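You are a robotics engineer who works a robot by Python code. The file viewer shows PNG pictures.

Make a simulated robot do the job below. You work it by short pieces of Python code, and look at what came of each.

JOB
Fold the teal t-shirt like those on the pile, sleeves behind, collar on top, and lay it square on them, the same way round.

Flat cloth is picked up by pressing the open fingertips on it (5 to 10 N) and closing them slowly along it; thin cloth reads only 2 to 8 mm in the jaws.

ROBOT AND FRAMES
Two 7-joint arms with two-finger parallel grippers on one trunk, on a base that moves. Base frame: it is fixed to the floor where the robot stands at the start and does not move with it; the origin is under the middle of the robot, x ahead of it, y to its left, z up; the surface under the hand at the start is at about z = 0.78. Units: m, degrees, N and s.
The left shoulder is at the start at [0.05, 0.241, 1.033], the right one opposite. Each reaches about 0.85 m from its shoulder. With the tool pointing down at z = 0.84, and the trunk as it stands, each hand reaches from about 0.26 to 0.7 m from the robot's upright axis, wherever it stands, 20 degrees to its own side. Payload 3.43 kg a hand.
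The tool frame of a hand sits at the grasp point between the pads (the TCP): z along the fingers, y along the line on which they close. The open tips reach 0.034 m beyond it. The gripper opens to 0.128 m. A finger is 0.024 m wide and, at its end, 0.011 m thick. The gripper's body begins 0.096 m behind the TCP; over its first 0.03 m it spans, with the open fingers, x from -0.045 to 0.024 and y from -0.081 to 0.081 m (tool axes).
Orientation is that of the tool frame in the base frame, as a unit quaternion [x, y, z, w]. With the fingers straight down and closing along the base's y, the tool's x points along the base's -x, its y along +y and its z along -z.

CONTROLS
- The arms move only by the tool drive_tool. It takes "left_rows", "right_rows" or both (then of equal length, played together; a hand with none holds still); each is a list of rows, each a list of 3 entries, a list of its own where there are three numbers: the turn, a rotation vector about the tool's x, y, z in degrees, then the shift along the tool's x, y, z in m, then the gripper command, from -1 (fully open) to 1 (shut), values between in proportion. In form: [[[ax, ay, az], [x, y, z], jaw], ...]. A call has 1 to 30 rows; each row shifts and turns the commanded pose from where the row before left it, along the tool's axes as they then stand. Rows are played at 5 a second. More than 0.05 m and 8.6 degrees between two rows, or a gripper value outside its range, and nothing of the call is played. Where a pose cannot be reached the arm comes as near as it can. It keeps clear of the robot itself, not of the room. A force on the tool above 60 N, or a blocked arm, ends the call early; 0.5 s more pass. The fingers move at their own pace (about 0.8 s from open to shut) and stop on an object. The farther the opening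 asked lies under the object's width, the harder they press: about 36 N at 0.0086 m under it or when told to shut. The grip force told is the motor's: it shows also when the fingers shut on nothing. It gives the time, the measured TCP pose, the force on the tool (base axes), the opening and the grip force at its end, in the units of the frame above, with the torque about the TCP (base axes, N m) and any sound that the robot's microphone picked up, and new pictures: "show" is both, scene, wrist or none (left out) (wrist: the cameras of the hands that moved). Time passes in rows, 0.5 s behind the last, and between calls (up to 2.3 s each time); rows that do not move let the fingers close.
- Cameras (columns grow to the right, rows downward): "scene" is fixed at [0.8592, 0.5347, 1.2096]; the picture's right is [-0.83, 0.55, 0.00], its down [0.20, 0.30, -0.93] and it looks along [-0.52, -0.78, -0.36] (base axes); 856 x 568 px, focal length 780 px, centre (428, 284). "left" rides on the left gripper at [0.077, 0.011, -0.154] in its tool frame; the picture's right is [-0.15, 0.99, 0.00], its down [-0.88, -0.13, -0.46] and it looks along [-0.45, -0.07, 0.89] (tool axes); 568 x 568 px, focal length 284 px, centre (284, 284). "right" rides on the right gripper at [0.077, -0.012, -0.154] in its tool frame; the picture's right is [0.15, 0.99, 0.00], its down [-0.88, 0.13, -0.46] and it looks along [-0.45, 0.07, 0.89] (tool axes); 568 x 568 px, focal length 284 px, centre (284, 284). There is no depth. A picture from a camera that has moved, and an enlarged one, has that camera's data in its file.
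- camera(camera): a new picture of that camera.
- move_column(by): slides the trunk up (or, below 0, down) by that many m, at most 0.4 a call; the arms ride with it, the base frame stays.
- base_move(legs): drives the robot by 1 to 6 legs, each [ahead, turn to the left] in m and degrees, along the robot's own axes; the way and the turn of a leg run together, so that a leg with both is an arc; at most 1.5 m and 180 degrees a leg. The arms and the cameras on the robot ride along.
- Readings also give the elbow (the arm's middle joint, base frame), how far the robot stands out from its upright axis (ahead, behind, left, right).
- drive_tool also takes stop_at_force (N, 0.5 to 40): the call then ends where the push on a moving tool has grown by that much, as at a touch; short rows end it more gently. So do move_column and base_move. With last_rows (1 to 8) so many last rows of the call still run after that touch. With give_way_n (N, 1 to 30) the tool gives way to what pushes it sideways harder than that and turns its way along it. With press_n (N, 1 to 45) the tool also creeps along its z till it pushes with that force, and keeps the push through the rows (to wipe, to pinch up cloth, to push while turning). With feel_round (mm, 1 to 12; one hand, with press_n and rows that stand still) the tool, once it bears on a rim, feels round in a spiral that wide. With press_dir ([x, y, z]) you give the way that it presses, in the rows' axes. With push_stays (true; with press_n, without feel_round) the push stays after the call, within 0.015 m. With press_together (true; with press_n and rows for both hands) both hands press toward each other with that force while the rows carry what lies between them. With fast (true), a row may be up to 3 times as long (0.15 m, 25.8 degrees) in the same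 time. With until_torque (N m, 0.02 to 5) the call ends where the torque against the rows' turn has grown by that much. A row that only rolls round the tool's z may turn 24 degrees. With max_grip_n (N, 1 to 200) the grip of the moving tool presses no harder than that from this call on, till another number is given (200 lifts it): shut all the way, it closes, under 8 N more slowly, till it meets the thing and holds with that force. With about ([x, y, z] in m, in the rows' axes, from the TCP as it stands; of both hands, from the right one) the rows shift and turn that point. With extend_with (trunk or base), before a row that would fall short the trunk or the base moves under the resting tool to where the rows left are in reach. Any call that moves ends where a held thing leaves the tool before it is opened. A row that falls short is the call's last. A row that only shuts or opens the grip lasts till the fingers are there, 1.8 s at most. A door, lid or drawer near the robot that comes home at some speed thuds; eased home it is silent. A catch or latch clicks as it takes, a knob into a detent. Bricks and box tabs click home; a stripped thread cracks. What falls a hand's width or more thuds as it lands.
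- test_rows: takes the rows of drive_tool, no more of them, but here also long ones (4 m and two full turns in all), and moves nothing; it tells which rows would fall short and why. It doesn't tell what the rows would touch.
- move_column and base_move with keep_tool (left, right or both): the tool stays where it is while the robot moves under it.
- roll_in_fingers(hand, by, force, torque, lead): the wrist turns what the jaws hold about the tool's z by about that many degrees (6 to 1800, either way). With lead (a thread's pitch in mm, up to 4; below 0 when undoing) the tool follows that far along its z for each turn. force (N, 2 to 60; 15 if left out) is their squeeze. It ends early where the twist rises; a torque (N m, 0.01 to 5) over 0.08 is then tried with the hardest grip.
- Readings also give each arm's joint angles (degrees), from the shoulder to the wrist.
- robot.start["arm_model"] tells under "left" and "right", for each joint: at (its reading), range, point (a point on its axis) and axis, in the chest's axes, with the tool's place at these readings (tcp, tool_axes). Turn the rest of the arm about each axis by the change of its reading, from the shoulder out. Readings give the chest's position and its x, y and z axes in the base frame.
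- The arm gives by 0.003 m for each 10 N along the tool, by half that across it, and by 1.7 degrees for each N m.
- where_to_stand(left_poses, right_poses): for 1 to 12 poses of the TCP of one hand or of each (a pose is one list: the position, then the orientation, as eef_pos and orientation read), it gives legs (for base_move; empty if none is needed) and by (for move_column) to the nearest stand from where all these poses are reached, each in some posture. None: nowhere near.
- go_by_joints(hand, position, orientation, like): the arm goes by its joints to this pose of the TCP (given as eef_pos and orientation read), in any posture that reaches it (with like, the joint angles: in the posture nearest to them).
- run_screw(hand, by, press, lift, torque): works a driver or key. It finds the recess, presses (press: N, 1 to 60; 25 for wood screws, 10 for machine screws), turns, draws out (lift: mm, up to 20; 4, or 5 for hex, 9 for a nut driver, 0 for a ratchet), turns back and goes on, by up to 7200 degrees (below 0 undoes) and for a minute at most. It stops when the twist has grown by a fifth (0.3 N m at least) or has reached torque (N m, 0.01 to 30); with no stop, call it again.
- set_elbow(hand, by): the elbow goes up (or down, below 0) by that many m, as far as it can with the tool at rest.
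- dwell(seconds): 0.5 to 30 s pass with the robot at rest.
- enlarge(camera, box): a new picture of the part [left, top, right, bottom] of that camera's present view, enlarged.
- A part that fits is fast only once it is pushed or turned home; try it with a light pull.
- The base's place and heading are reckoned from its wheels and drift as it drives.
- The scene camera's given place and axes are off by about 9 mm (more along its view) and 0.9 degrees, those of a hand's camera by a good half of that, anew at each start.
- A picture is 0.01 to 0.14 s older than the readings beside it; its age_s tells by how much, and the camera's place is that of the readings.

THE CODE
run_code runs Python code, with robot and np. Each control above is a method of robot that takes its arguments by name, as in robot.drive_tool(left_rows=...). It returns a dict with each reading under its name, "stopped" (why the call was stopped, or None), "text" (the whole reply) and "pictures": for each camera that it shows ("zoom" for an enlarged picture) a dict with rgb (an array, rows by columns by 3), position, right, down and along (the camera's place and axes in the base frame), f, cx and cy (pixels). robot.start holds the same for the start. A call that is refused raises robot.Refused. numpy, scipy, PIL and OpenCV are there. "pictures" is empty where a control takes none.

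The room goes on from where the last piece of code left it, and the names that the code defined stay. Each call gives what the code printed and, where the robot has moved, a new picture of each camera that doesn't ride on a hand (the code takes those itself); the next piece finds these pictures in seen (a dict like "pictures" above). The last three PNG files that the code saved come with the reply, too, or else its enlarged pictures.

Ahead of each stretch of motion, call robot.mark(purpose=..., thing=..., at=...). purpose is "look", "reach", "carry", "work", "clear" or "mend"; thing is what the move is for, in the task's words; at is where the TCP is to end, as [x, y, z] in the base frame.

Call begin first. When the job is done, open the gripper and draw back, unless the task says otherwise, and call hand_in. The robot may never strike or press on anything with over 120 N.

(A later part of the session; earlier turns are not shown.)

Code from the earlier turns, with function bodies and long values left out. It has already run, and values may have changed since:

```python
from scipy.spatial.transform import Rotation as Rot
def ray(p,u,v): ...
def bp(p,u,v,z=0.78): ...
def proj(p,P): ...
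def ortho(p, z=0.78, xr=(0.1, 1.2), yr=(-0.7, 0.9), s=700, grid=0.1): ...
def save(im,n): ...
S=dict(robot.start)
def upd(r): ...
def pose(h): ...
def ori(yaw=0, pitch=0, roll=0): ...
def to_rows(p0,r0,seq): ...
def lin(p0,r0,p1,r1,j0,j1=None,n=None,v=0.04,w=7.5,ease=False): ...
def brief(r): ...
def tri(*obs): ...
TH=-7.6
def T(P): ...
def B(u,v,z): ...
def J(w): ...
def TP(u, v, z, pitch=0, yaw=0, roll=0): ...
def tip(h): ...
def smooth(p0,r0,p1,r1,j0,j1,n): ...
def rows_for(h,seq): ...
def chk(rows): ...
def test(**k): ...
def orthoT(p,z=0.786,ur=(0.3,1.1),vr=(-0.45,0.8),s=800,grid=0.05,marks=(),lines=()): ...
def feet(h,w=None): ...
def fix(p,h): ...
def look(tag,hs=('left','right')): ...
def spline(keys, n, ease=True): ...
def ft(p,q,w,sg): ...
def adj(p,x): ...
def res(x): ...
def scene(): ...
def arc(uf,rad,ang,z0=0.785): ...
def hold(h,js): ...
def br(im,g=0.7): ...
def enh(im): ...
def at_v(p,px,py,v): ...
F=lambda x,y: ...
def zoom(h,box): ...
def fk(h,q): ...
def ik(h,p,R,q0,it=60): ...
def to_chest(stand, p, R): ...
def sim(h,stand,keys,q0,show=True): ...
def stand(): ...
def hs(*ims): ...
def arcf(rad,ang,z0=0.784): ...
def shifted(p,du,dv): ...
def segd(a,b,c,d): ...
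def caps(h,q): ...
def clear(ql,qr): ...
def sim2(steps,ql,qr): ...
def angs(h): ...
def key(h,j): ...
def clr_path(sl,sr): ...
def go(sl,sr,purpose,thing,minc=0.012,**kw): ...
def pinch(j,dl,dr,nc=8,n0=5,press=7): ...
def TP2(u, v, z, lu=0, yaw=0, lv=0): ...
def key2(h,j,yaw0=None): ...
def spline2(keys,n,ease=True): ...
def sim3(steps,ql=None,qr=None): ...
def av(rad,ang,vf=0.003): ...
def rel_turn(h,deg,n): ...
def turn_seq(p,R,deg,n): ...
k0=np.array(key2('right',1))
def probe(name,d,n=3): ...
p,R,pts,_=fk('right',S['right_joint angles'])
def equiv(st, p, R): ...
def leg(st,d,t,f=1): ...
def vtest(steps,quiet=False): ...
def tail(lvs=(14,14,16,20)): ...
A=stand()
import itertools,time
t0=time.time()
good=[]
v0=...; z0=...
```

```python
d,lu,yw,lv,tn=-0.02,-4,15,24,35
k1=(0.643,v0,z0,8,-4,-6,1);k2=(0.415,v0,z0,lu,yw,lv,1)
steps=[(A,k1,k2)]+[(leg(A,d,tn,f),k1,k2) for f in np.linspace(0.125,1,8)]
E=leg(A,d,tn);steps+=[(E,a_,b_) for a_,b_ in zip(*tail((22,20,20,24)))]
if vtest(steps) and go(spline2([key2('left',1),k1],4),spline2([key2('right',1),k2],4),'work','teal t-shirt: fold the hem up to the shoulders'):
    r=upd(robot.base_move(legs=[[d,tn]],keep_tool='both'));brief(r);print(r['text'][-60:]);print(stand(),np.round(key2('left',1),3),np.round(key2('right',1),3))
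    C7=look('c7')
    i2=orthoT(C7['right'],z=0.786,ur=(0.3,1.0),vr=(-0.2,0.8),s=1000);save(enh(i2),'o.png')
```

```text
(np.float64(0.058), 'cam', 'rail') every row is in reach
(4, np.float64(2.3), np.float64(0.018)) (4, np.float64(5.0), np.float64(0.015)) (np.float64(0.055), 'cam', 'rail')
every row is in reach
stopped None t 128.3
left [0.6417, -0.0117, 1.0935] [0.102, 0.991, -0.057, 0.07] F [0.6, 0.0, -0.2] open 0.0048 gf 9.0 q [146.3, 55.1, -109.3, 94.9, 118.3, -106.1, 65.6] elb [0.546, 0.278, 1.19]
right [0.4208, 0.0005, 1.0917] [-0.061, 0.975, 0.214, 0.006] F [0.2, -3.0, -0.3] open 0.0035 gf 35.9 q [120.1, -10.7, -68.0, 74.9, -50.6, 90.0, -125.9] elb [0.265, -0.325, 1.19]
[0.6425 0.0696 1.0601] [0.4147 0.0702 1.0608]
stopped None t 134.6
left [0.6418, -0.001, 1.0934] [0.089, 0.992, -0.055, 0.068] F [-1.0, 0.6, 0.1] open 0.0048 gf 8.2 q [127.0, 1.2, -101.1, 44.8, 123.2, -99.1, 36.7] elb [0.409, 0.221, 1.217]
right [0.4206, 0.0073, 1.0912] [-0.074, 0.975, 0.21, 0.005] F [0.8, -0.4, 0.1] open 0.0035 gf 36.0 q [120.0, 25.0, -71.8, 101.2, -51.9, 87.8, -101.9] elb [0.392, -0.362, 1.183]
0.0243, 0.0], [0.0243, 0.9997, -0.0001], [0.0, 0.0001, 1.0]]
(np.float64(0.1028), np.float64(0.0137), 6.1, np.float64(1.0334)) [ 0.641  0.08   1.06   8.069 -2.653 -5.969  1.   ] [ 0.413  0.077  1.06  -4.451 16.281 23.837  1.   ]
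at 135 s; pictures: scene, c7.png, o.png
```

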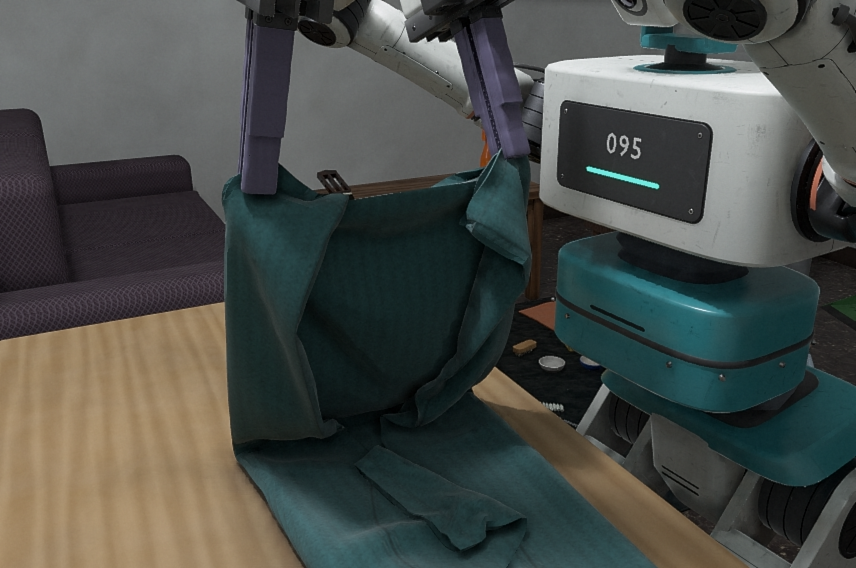

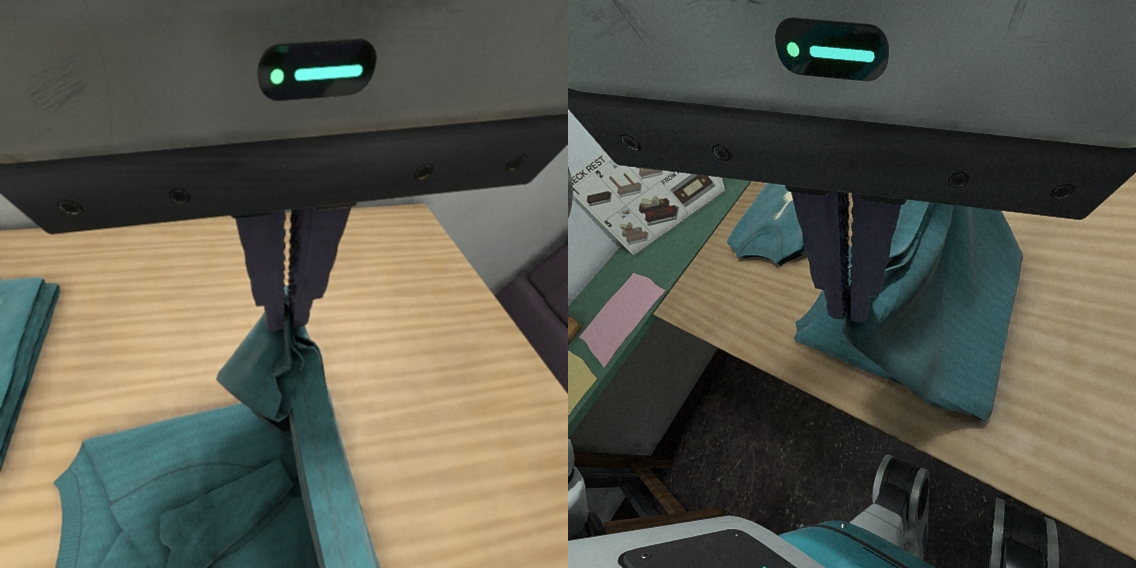

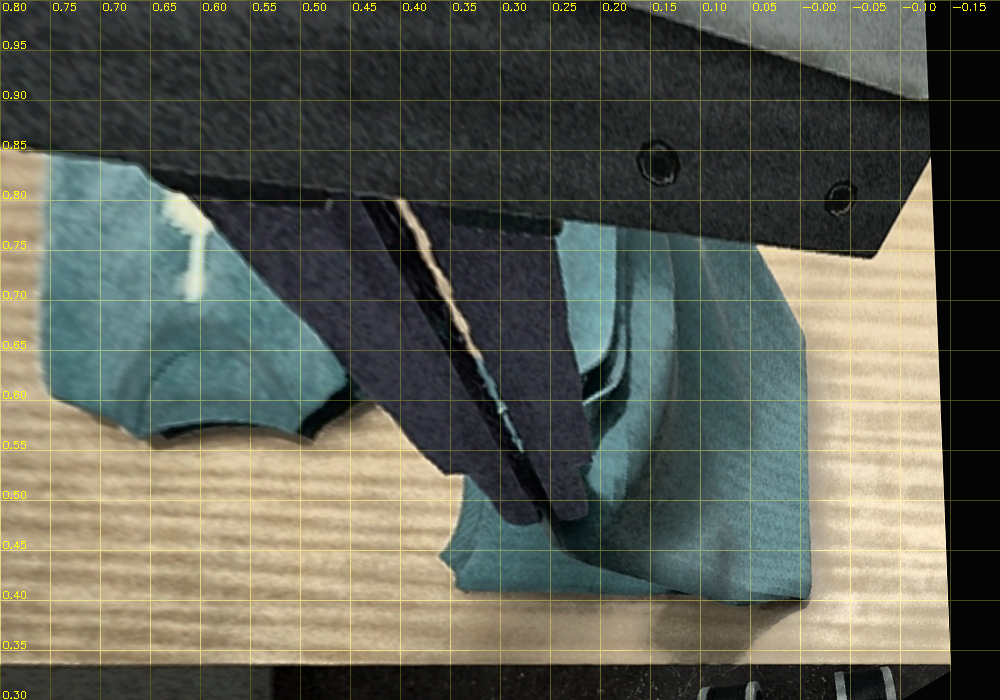

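```python
z=zoom('scene',[160,130,640,470]);save(enh(br(z['rgb'],0.7)),'z.png')
z=zoom('right',[120,120,380,380]);save(enh(z['rgb'][::-1,::-1]),'z2.png')
```

```text
at 135 s; pictures: z.png, z2.png
```

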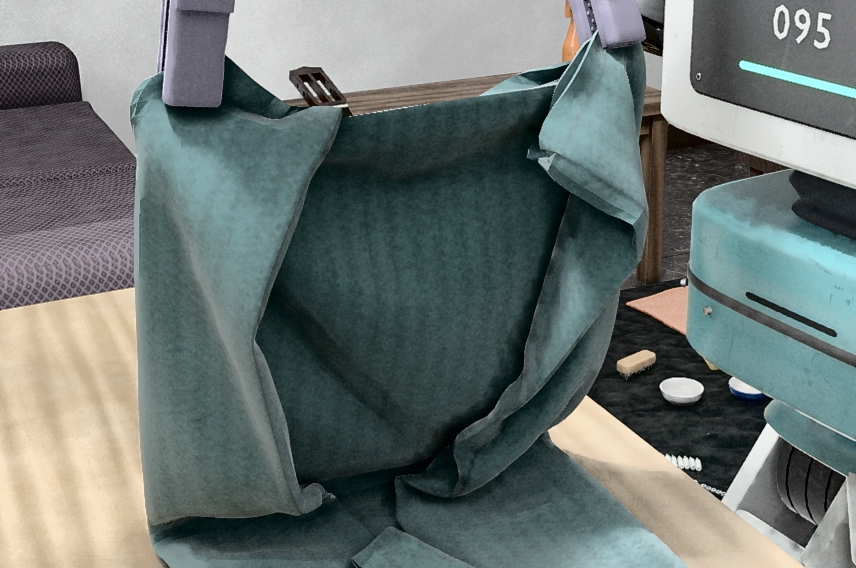

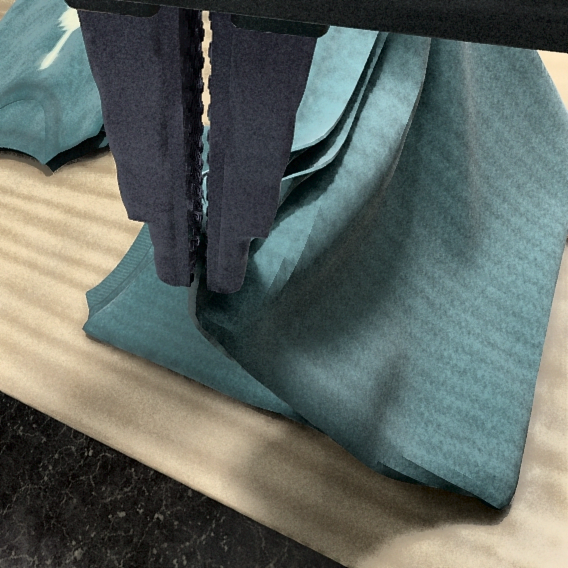

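```python
kl=[key2('left',1)];kr=[key2('right',1)]
for ang,rl_,rr2,ywl,ywr,lul,lur,lvl,lvr in[(117,0.29,0.298,-4,8,7,0,-9,20),(132,0.29,0.30,-8,4,4,3,-15,18),(148,0.289,0.30,-14,8,1,3,-22,19)]:
    v,z=av(rl_,ang,0.006);kl.append((0.642,v,z,lul,ywl,lvl,1))
    v,z=av(rr2,ang,0.006);kr.append((0.412,v,z,lur,ywr,lvr,1))
if go(spline2(kl,13),spline2(kr,13),'work','teal t-shirt: fold the hem up to the shoulders'):
    C8=look('c8')
    i1=orthoT(C8['left'],z=0.786,ur=(0.3,0.8),vr=(-0.1,0.5),s=950);i2=orthoT(C8['right'],z=0.786,ur=(0.3,0.8),vr=(-0.1,0.5),s=950);save(enh(hs(i1,i2)),'o.png')
    z=zoom('scene',[150,250,630,568]);save(enh(br(z['rgb'],0.7)),'z.png')
```

```text
(13, np.float64(2.4), np.float64(0.024)) (13, np.float64(2.2), np.float64(0.024)) (np.float64(0.058), 'cam', 'rail')
every row is in reach
stopped None t 138.3
left [0.6704, 0.1764, 0.9695] [0.182, 0.965, -0.189, 0.02] F [0.2, -0.3, -0.7] open 0.0048 gf 8.3 q [111.8, 34.4, -99.9, 62.8, 124.6, -90.8, 10.1] elb [0.412, 0.393, 1.129]
right [0.439, 0.1932, 0.9759] [-0.003, 0.986, 0.162, 0.047] F [-0.5, -2.1, 0.6] open 0.0035 gf 36.3 q [119.6, -8.7, -87.2, 84.3, -67.2, 72.6, -86.9] elb [0.413, -0.182, 1.184]
[0.6418 0.2508 0.938 ] [0.4112 0.2607 0.9438]
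at 139 s; pictures: scene, c8.png, o.png, z.png
```

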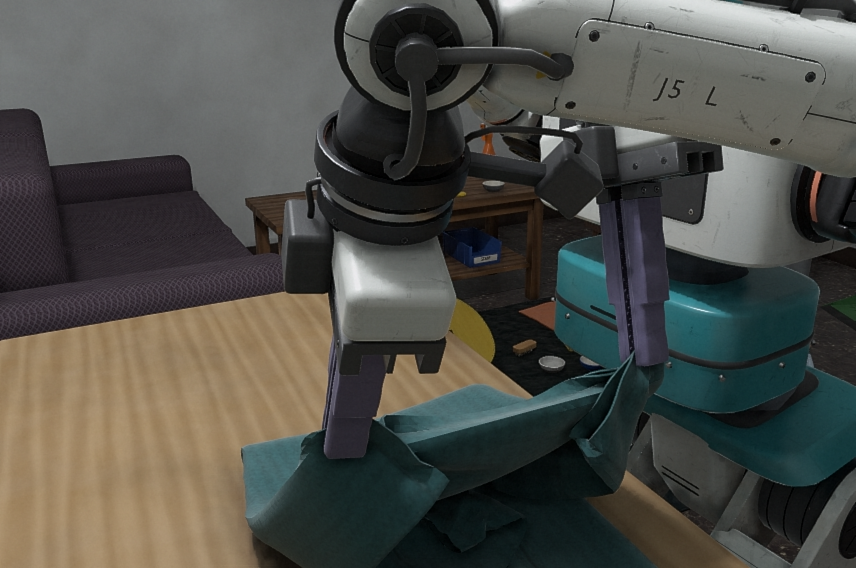

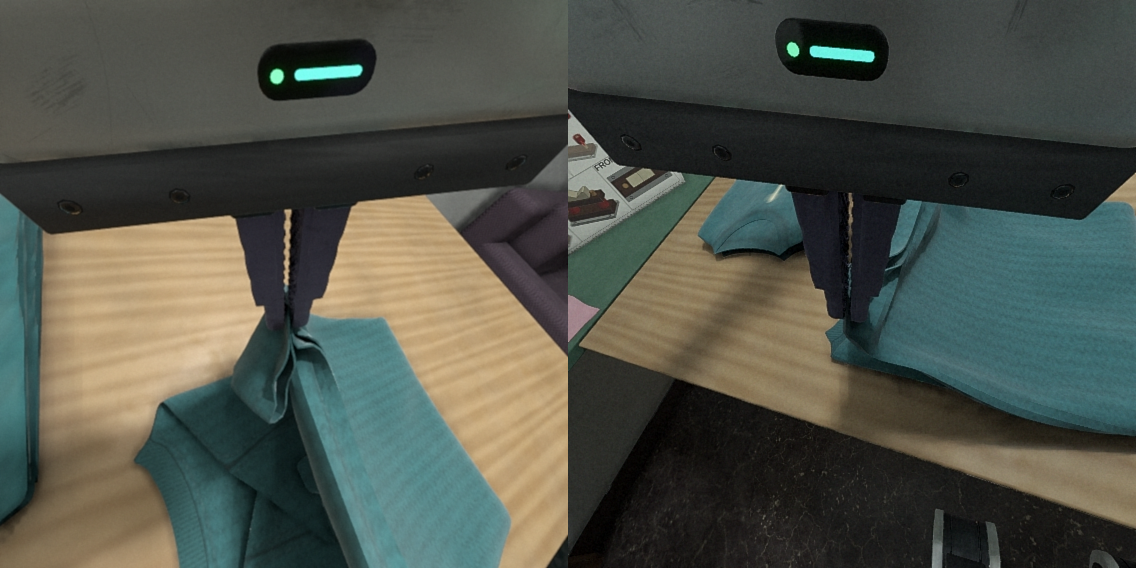

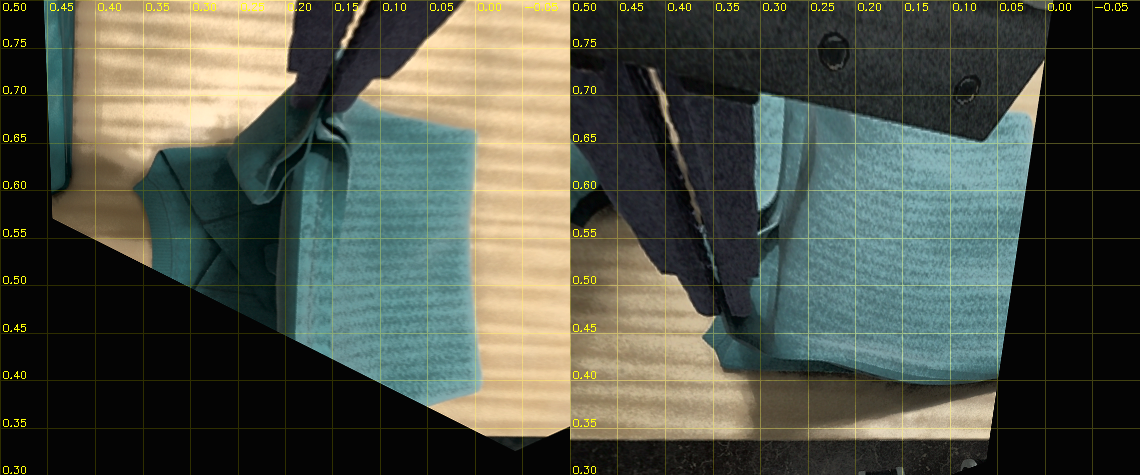

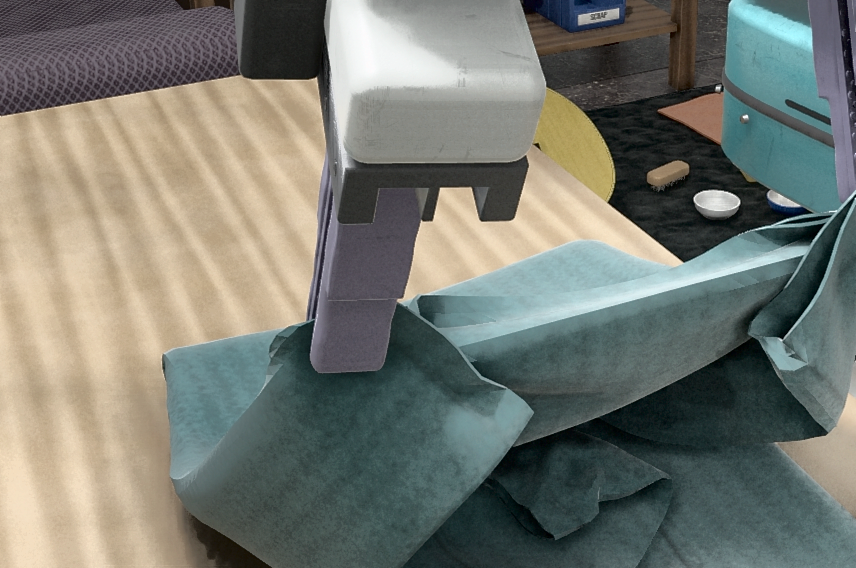

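```python
kl=[key2('left',1),(0.641,0.277,0.885,-1,-24,-27,1),(0.640,0.293,0.832,-3,-38,-32,1)]
kr=[key2('right',1),(0.412,0.287,0.888,3,20,18,1),(0.414,0.302,0.832,2,36,17,1)]
if go(spline2(kl,8),spline2(kr,8),'work','teal t-shirt: fold the hem up to the shoulders'):
    C9=look('c9')
    i1=orthoT(C9['left'],z=0.79,ur=(0.3,0.8),vr=(-0.1,0.5),s=950);i2=orthoT(C9['right'],z=0.79,ur=(0.3,0.8),vr=(-0.1,0.5),s=950);save(enh(hs(i1,i2)),'o.png')
    z=zoom('scene',[200,300,700,568]);save(enh(br(z['rgb'],0.7)),'z.png')
```

```text
(8, np.float64(4.1), np.float64(0.018)) (8, np.float64(4.5), np.float64(0.019)) (np.float64(0.06), 'upper', 'rail')
right hand would fall short: row 6, 8 (row 6: the arm would meet the robot's body; short by 0.008 m and 2.0 degrees; no clear posture reaches the last pose from here; it does with the tool turned by [4.0, 14.0, 4.0] degrees about the base axes; with extend_with the robot looks for a place from which the rows are in reach)
NOT MOVED
at 139 s; pictures: scene
```

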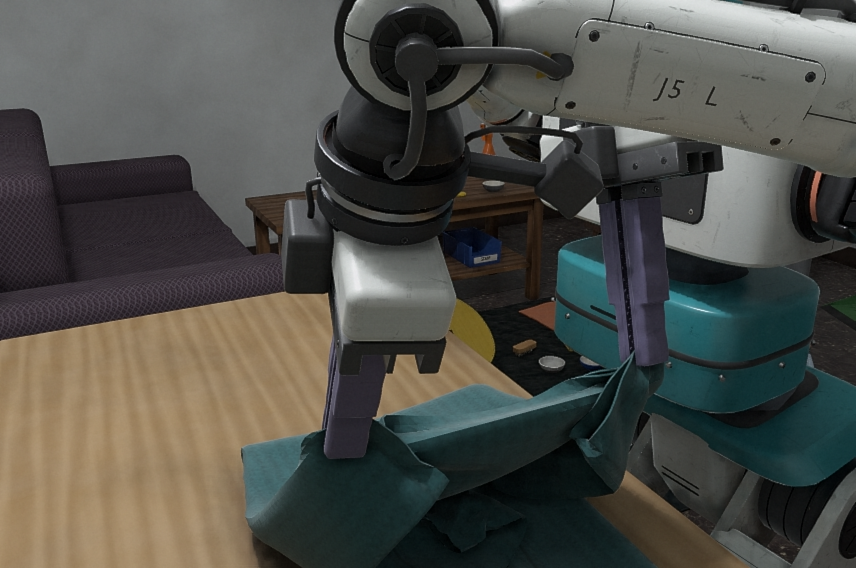

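```python
kr=[key2('right',1),(0.412,0.287,0.888,3,20,22,1),(0.414,0.302,0.832,3,36,23,1)]
if go(spline2(kl,8),spline2(kr,8),'work','teal t-shirt: fold the hem up to the shoulders'):
    C9=look('c9')
    i1=orthoT(C9['left'],z=0.79,ur=(0.3,0.8),vr=(-0.1,0.5),s=950);i2=orthoT(C9['right'],z=0.79,ur=(0.3,0.8),vr=(-0.1,0.5),s=950);save(enh(hs(i1,i2)),'o.png')
    z=zoom('scene',[200,300,700,568]);save(enh(br(z['rgb'],0.7)),'z.png')
```

```text
(8, np.float64(4.1), np.float64(0.018)) (8, np.float64(4.5), np.float64(0.019)) (np.float64(0.069), 'upper', 'rail')
every row is in reach
stopped None t 140.8
left [0.677, 0.2234, 0.8608] [0.375, 0.885, -0.272, 0.048] F [1.5, -0.9, 0.5] open 0.0048 gf 7.8 q [95.6, 40.0, -95.7, 56.5, 126.7, -88.0, -28.5] elb [0.413, 0.418, 1.056]
right [0.4477, 0.2317, 0.8635] [-0.242, 0.95, 0.173, 0.098] F [-0.1, 0.2, 0.9] open 0.0035 gf 35.7 q [108.3, -14.1, -97.0, 85.3, -80.3, 59.1, -110.1] elb [0.432, -0.155, 1.124]
[0.6398 0.293  0.832 ] [0.4149 0.302  0.8322]
at 141 s; pictures: scene, c9.png, o.png, z.png
```

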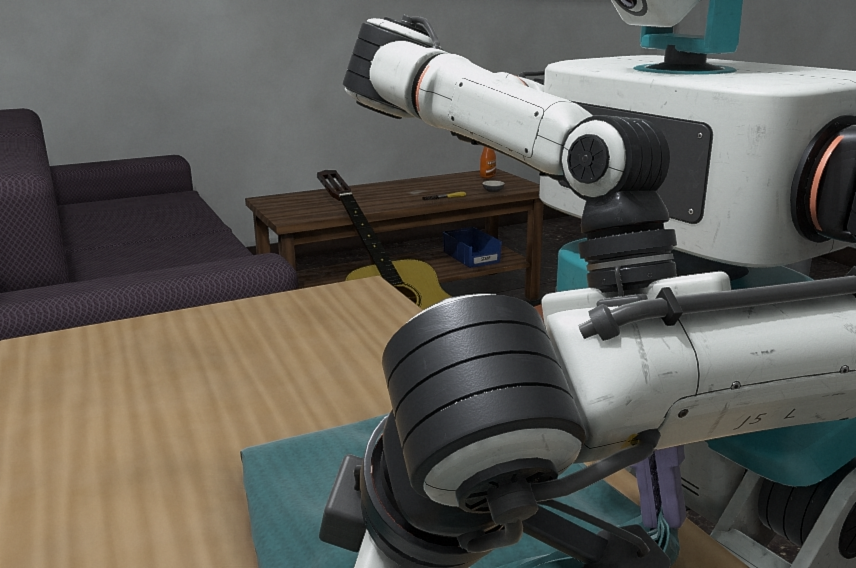

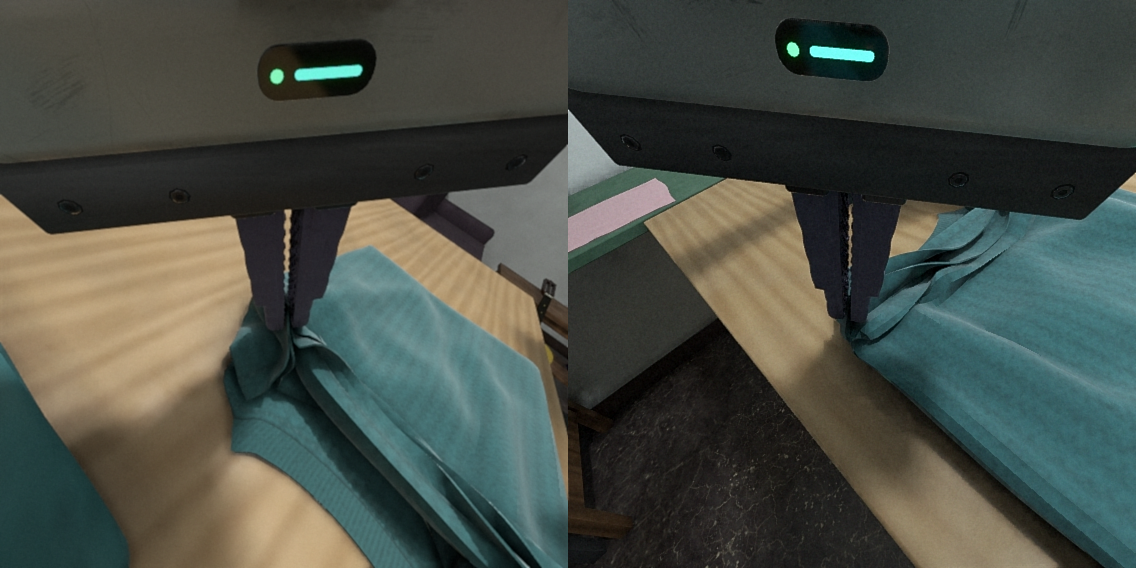

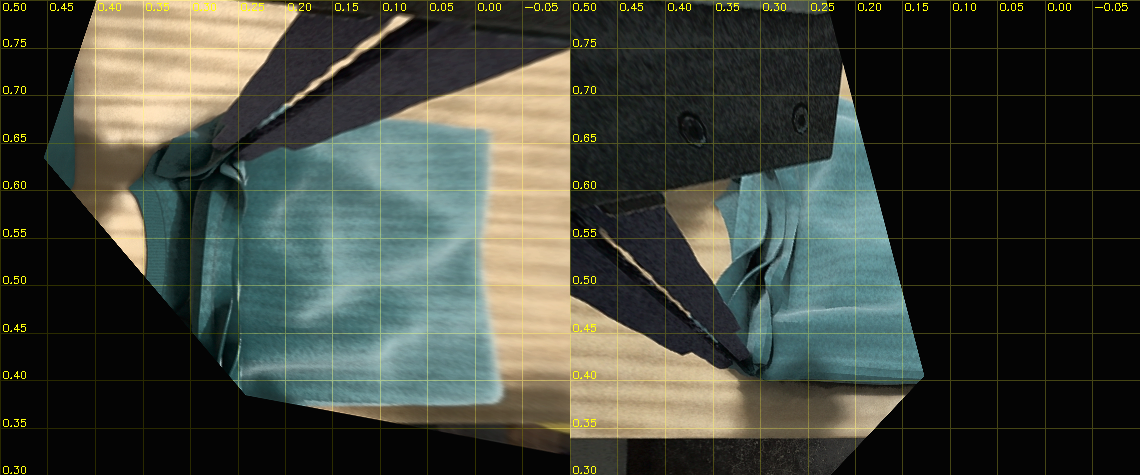

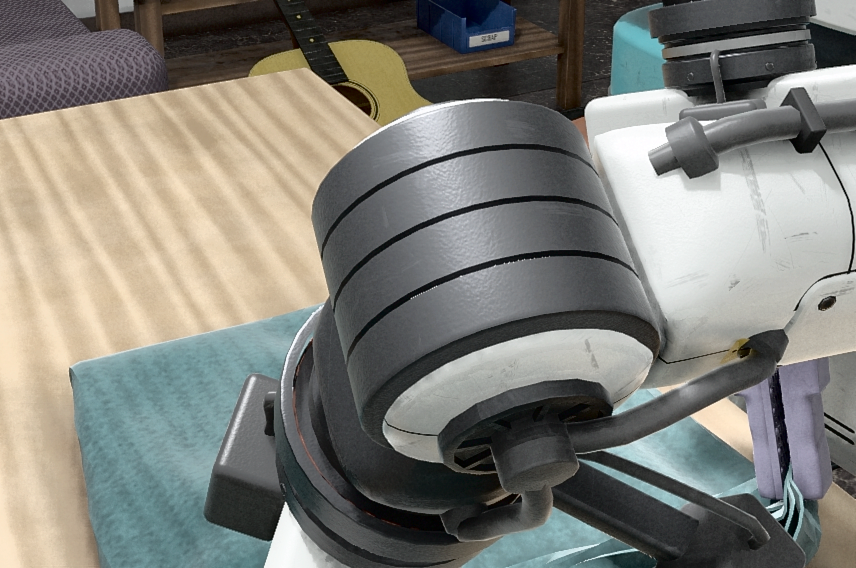

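```python
j=J(0.03)
k1=(0.641,0.305,0.834,-3,-38,-33,1);k2=(0.412,0.313,0.834,3,36,26,1)
sl=spline2([key2('left',1),k1],2);sr=spline2([key2('right',1),k2],2)
sl+=[(sl[-1][0],sl[-1][1],j)]*3;sr+=[(sr[-1][0],sr[-1][1],j)]*3
sl+=spline2([(*k1[:6],j),(0.65,0.345,0.85,0,-32,-26,j),(0.63,0.37,0.93,6,-12,-10,j)],8)
sr+=spline2([(*k2[:6],j),(0.405,0.342,0.85,3,34,33,j),(0.41,0.27,0.94,4,22,22,j)],8)
if go(sl,sr,'clear','hem of the teal t-shirt'):
    D1=look('d1')
    i1=orthoT(D1['left'],z=0.795,ur=(0.3,0.8),vr=(-0.1,0.5),s=950);i2=orthoT(D1['right'],z=0.795,ur=(0.3,0.8),vr=(-0.1,0.5),s=950);save(enh(hs(i1,i2)),'o.png')
```

```text
(13, np.float64(7.2), np.float64(0.026)) (13, np.float64(5.0), np.float64(0.036)) (np.float64(0.055), 'upper', 'rail')
every row is in reach
stopped None t 144.9
left [0.6712, 0.2905, 0.9636] [0.168, 0.981, -0.085, 0.056] F [0.8, 0.6, 0.8] open 0.0298 gf 0.0 q [116.0, 44.5, -103.9, 68.4, 113.1, -92.4, 6.1] elb [0.377, 0.438, 1.132]
right [0.4368, 0.201, 0.9714] [-0.121, 0.973, 0.177, 0.082] F [2.6, -2.0, 0.7] open 0.0295 gf 0.1 q [118.0, -8.1, -86.5, 87.2, -71.4, 70.0, -97.6] elb [0.417, -0.185, 1.177]
[0.6305 0.3708 0.9303] [0.4087 0.2698 0.94  ]
at 145 s; pictures: scene, d1.png, o.png
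```

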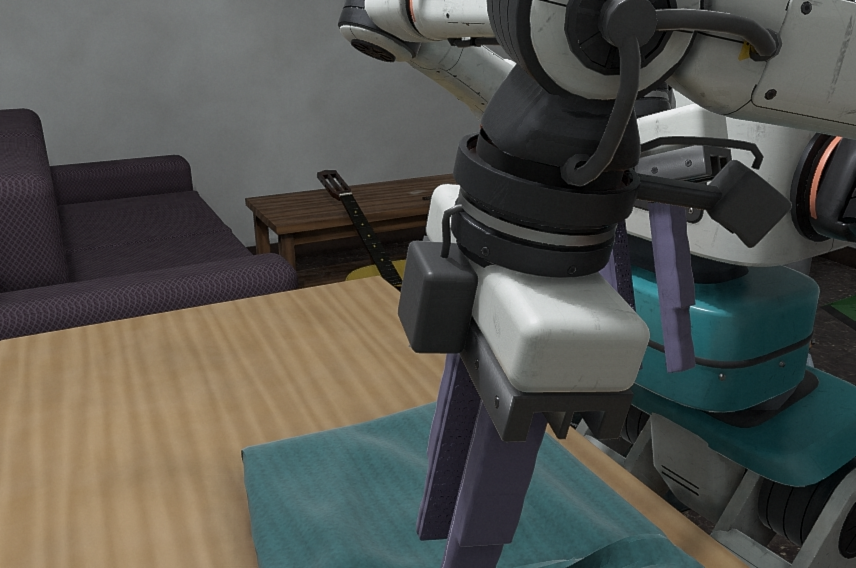

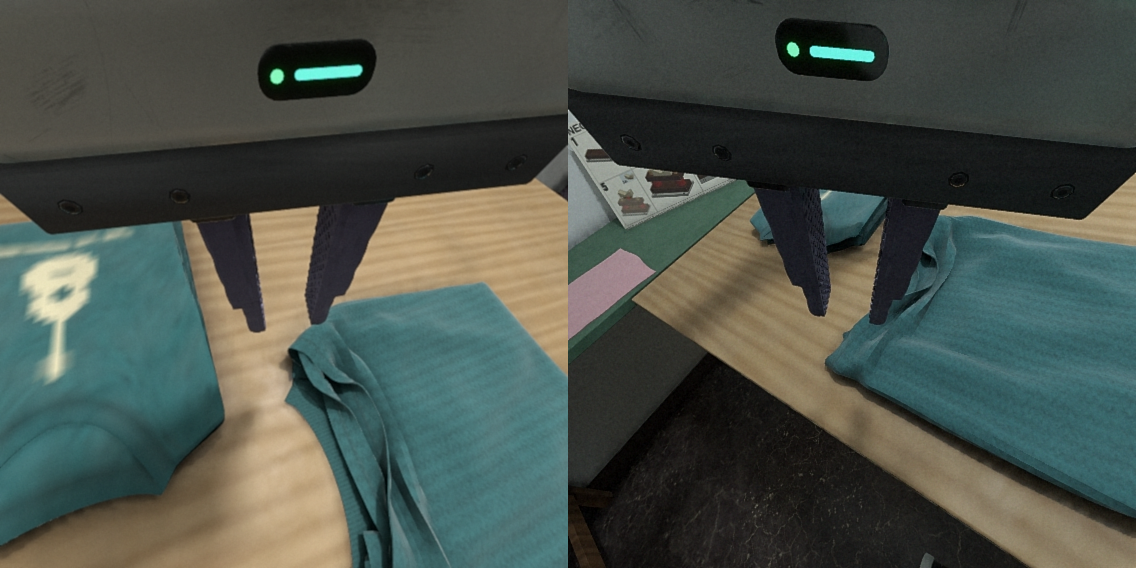

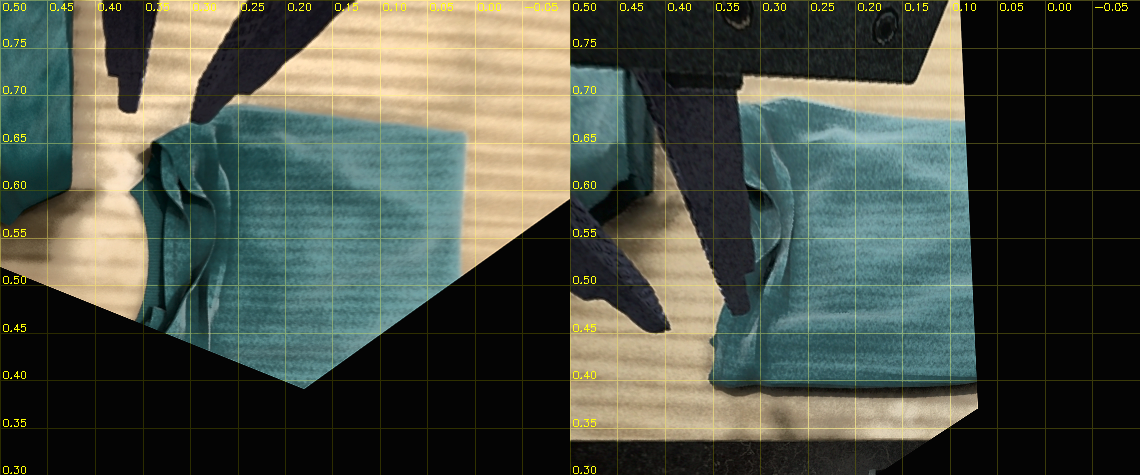

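```python
zl=zoom('left',[130,0,330,270]);zr=zoom('right',[140,170,340,370])
save(enh(hs(zl['rgb'][::-1,::-1],zr['rgb'][::-1,::-1])),'z.png')
f1=orthoT(C7['right'],z=0.0,ur=(-0.5,0.9),vr=(0.0,1.4),s=400,grid=0.1);f2=orthoT(C9['right'],z=0.0,ur=(-0.5,0.9),vr=(0.0,1.4),s=400,grid=0.1)
save(br(hs(f1,f2),0.55),'fl.png')
save(br(hs(C7['right']['rgb'],C9['right']['rgb']),0.55),'raw.png')
```

```text
at 145 s; pictures: z.png, fl.png, raw.png
```

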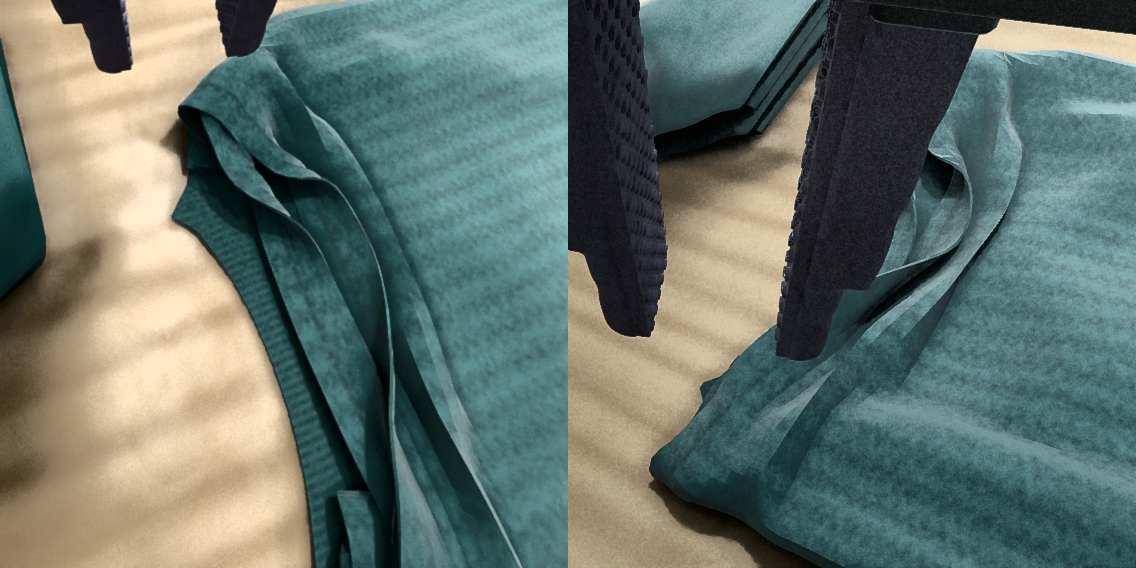

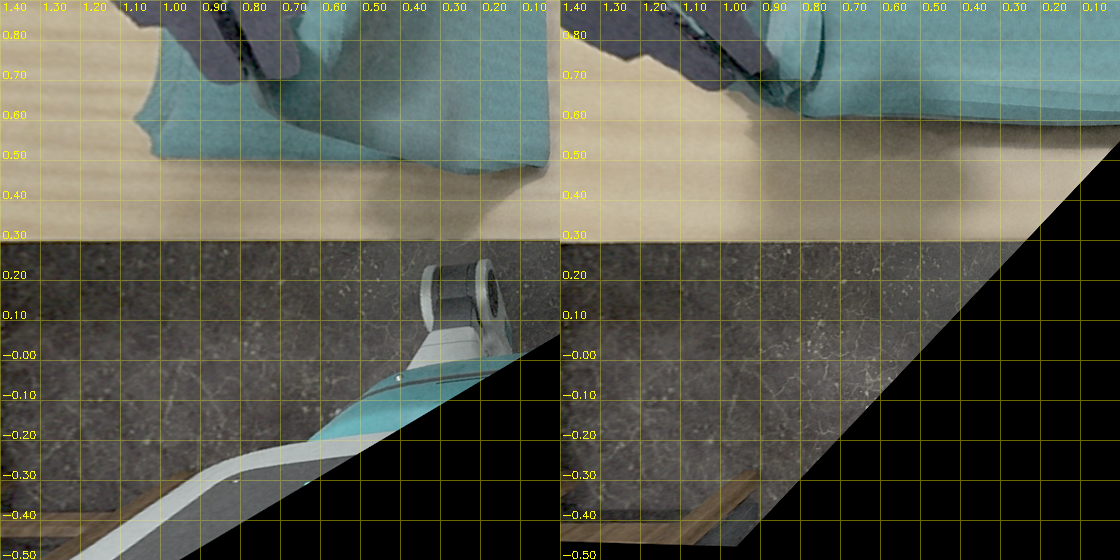

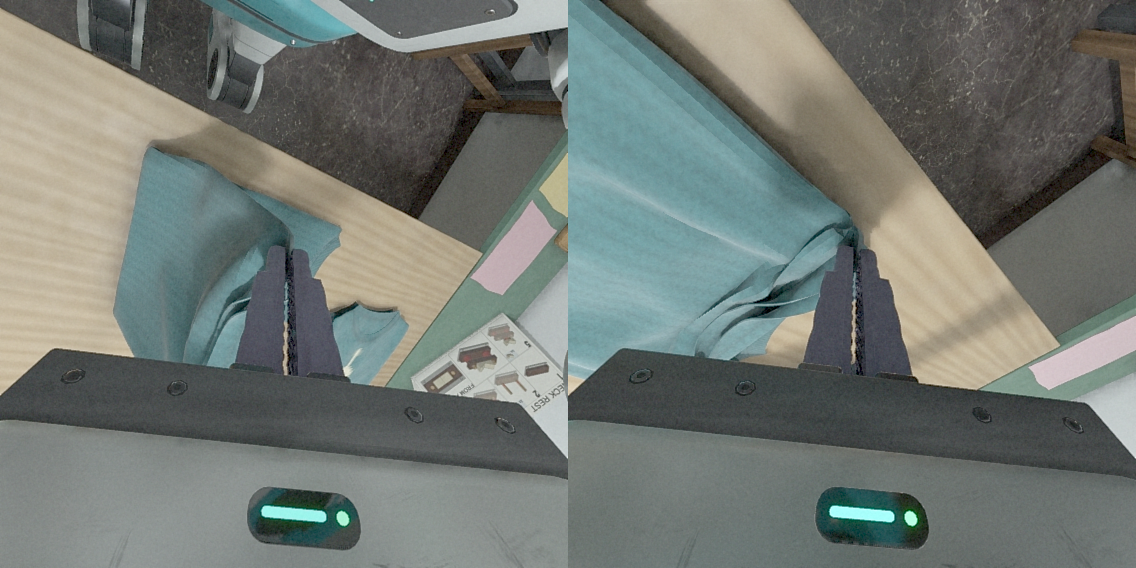

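```python
dk=orthoT(C7['right'],z=0.77,ur=(-0.1,1.1),vr=(0.3,1.5),s=470,grid=0.1);dk2=orthoT(D1['right'],z=0.77,ur=(-0.1,1.1),vr=(0.3,1.5),s=470,grid=0.1);save(hs(dk,dk2),'dk.png')
def rel(st,x,y,z,lu=0,yaw=0,lv=0,j=1):
    h=np.radians(st[2]);c,s=np.cos(h),np.sin(h)
    return (st[0]+c*x-s*y,st[1]+s*x+c*y,z,c*lu-s*lv,yaw+st[2],s*lu+c*lv,j)
def plan(st,st2):
    o=[(st,rel(st,0.45,0.27,0.94,0,0,0),rel(st,0.38,0.0,0.94,0,0,0)),(st,rel(st,0.34,0.1,0.94,0,20,0),rel(st,0.46,-0.15,0.94,0,-20,0)),
    (st,(0.412,0.335,0.83,3,45,-3),(0.64,0.33,0.83,-3,-45,-3)),(st,(0.432,0.315,0.783,4,45,-4),(0.619,0.308,0.783,-4,-45,-4)),
    (st,(0.432,0.30,0.88,3,25,-3),(0.619,0.295,0.88,0,-25,-3)),(st,(0.44,0.27,1.0,5,0,-3),(0.625,0.265,1.0,10,0,0)),(st,(0.47,0.27,1.11,10,0,-5),(0.655,0.265,1.11,20,0,0)),
    (st,(0.52,0.42,1.15,25,-30,-5),(0.68,0.33,1.15,25,-30,0)),(st2,(0.62,0.58,1.16,35,-60,-3),(0.71,0.42,1.16,35,-60,0)),(st2,(0.76,0.655,1.16,45,-90,0),(0.76,0.473,1.16,45,-90,0)),
    (st2,(0.89,0.655,1.13,55,-90,0),(0.89,0.473,1.13,55,-90,0)),(st2,(0.8,0.655,1.02,52,-90,0),(0.8,0.473,1.02,52,-90,0)),(st2,(0.68,0.655,0.92,48,-90,0),(0.68,0.473,0.92,48,-90,0)),(st2,(0.6,0.655,0.85,40,-90,0),(0.6,0.473,0.85,40,-90,0))]
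    return o
for st in[(0.12,0.46,0,1.033),(0.13,0.5,-3,1.033)]:
    print(st);P_=plan(st,st);_=sim3(P_);vtest(P_)
```

```text
(0.12, 0.46, 0, 1.033)
[0.12, 0.46, 0.0] L [0.57 0.73 0.94] 0.000 [ 126   50 -107   96  114  -99   45] R 0.000 [120  13 -92  94 -61  93 -99] 0.101 ('rail', 'rail')
[0.12, 0.46, 0.0] L [0.46 0.56 0.94] 0.000 [ 133   32 -103  114  127  -87   96] R 0.000 [ 119   33  -98   91  -65   97 -102] 0.118 ('rail', 'cam')
[0.12, 0.46, 0.0] L [0.41 0.34 0.83] 0.000 [ 129  -11 -107  100  124  -62  142] R 0.000 [ 108   22 -107   76  -70   89  -84] 0.046 ('cam', 'upper')
[0.12, 0.46, 0.0] L [0.43 0.32 0.78] 0.000 [ 124  -16 -112   95  120  -56  142] R 0.000 [ 106   26 -110   84  -73   85  -81] 0.058 ('rail', 'rail')
[0.12, 0.46, 0.0] L [0.43 0.3  0.88] 0.000 [ 127  -14 -100   86  125  -73  117] R 0.000 [ 114   30 -104   86  -71   92 -102] 0.051 ('wrist', 'cam')
[0.12, 0.46, 0.0] L [0.44 0.27 1.  ] 0.000 [132 -19 -88  64 127 -92  86] R 0.000 [ 124   37  -97   86  -71   99 -130] 0.011 ('wrist', 'cam')
[0.12, 0.46, 0.0] L [0.47 0.27 1.11] 0.004 [ 144  -23  -90   42  132 -102   72] R 0.000 [ 132   30  -94   73  -74  103 -137] -0.015 ('rail', 'fore')
[0.12, 0.46, 0.0] L [0.52 0.42 1.15] 0.000 [146   7 -88  77 120 -97  45] R 0.000 [ 135   18  -95   60  -74  100 -107] 0.024 ('rail', 'cam')
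[0.12, 0.46, 0.0] L [0.62 0.58 1.16] 0.000 [140  30 -90  87 104 -95   0] R 0.000 [136   6 -97  56 -78  91 -71] 0.027 ('rail', 'cam')
[0.12, 0.46, 0.0] L [0.76 0.66 1.16] 0.000 [132  31 -95  74  89 -83 -47] R 0.000 [ 134   -2 -101   50  -84   81  -38] 0.024 ('wrist', 'cam')
[0.12, 0.46, 0.0] L [0.89 0.66 1.13] 0.000 [120  22 -98  54  80 -63 -53] R 0.002 [ 118  -21 -104    7  -90   64  -58] 0.025 ('wrist', 'cam')
[0.12, 0.46, 0.0] L [0.8  0.66 1.02] 0.000 [ 120   39 -104   94   69  -65  -29] R 0.000 [ 124    4 -111   74 -102   65  -14] 0.024 ('wrist', 'cam')
[0.12, 0.46, 0.0] L [0.68 0.66 0.92] 0.000 [ 118   51 -108  124   59  -71   -9] R 0.000 [ 126    7 -114  104 -109   69   13] 0.024 ('wrist', 'cam')
[0.12, 0.46, 0.0] L [0.6  0.66 0.85] 0.000 [ 115   54 -111  137   59  -75   -1] R 0.000 [ 123    6 -113  115 -107   72   23] 0.024 ('wrist', 'cam')
(np.float64(-0.015), 'rail', 'fore') left hand would fall short: row 6, 7, 8 (row 6: the arm would meet the robot's body; short by 0.072 m and 15.0 degrees; the last pose i || right hand would fall short: row 11 (row 11: the arm would meet the robot's body; short by 0.018 m and 1.0 degrees; another posture of 
(0.13, 0.5, -3, 1.033)
[0.13, 0.5, -3.0] L [0.59 0.75 0.94] 0.000 [ 126   50 -107   96  114  -99   45] R 0.000 [120  13 -92  94 -61  93 -99] 0.101 ('rail', 'rail')
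[0.13, 0.5, -3.0] L [0.47 0.58 0.94] 0.000 [ 133   32 -103  114  127  -87   96] R 0.000 [ 119   33  -98   91  -65   97 -102] 0.118 ('rail', 'cam')
[0.13, 0.5, -3.0] L [0.41 0.34 0.83] 0.000 [ 129  -15 -106   94  126  -63  144] R 0.000 [ 109   24 -107   78  -71   89  -87] 0.028 ('cam', 'upper')
[0.13, 0.5, -3.0] L [0.43 0.32 0.78] 0.000 [ 124  -20 -112   90  122  -58  144] R 0.000 [ 106   28 -110   85  -74   85  -85] 0.054 ('cam', 'upper')
[0.13, 0.5, -3.0] L [0.43 0.3  0.88] 0.000 [ 127  -18 -100   80  126  -74  119] R 0.000 [ 114   32 -104   87  -72   93 -106] 0.034 ('cam', 'upper')
[0.13, 0.5, -3.0] L [0.44 0.27 1.  ] 0.006 [134 -23 -91  59 129 -91  86] R 0.000 [ 124   38  -97   86  -71   99 -135] 0.012 ('wrist', 'cam')
[0.13, 0.5, -3.0] L [0.47 0.27 1.11] 0.022 [146 -23 -95  43 138 -97  75] R 0.000 [ 132   32  -93   73  -74  103 -141] -0.013 ('rail', 'fore')
[0.13, 0.5, -3.0] L [0.52 0.42 1.15] 0.000 [150   2 -94  73 125 -94  46] R 0.000 [ 135   20  -94   62  -74  100 -110] 0.024 ('rail', 'cam')
[0.13, 0.5, -3.0] L [0.62 0.58 1.16] 0.000 [146  27 -96  88 109 -93   5] R 0.000 [136  10 -97  61 -77  90 -72] 0.027 ('rail', 'cam')
[0.13, 0.5, -3.0] L [0.76 0.66 1.16] 0.000 [ 137   30 -101   78   92  -82  -41] R 0.000 [ 134    2 -100   57  -83   79  -38] 0.024 ('wrist', 'cam')
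[0.13, 0.5, -3.0] L [0.89 0.66 1.13] 0.000 [ 125   23 -105   61   81  -63  -45] R 0.000 [ 121  -10 -105   28  -91   63  -50] 0.024 ('wrist', 'cam')
[0.13, 0.5, -3.0] L [0.8  0.66 1.02] 0.000 [ 126   37 -111   98   71  -65  -21] R 0.000 [ 126    7 -112   79 -102   62  -14] 0.024 ('wrist', 'cam')
[0.13, 0.5, -3.0] L [0.68 0.66 0.92] 0.000 [ 126   46 -115  127   61  -72    1] R 0.000 [ 128   11 -115  109 -110   66   13] 0.024 ('wrist', 'cam')
[0.13, 0.5, -3.0] L [0.6  0.66 0.85] 0.000 [ 122   47 -117  139   61  -76   11] R 0.000 [ 125    9 -115  120 -109   69   23] 0.024 ('wrist', 'cam')
(np.float64(-0.013), 'rail', 'fore') left hand would fall short: row 5, 6, 7, 8 (row 5: the arm would meet the robot's body; short by 0.018 m and 4.0 degrees; the last pose
at 145 s; pictures: scene, dk.png
```

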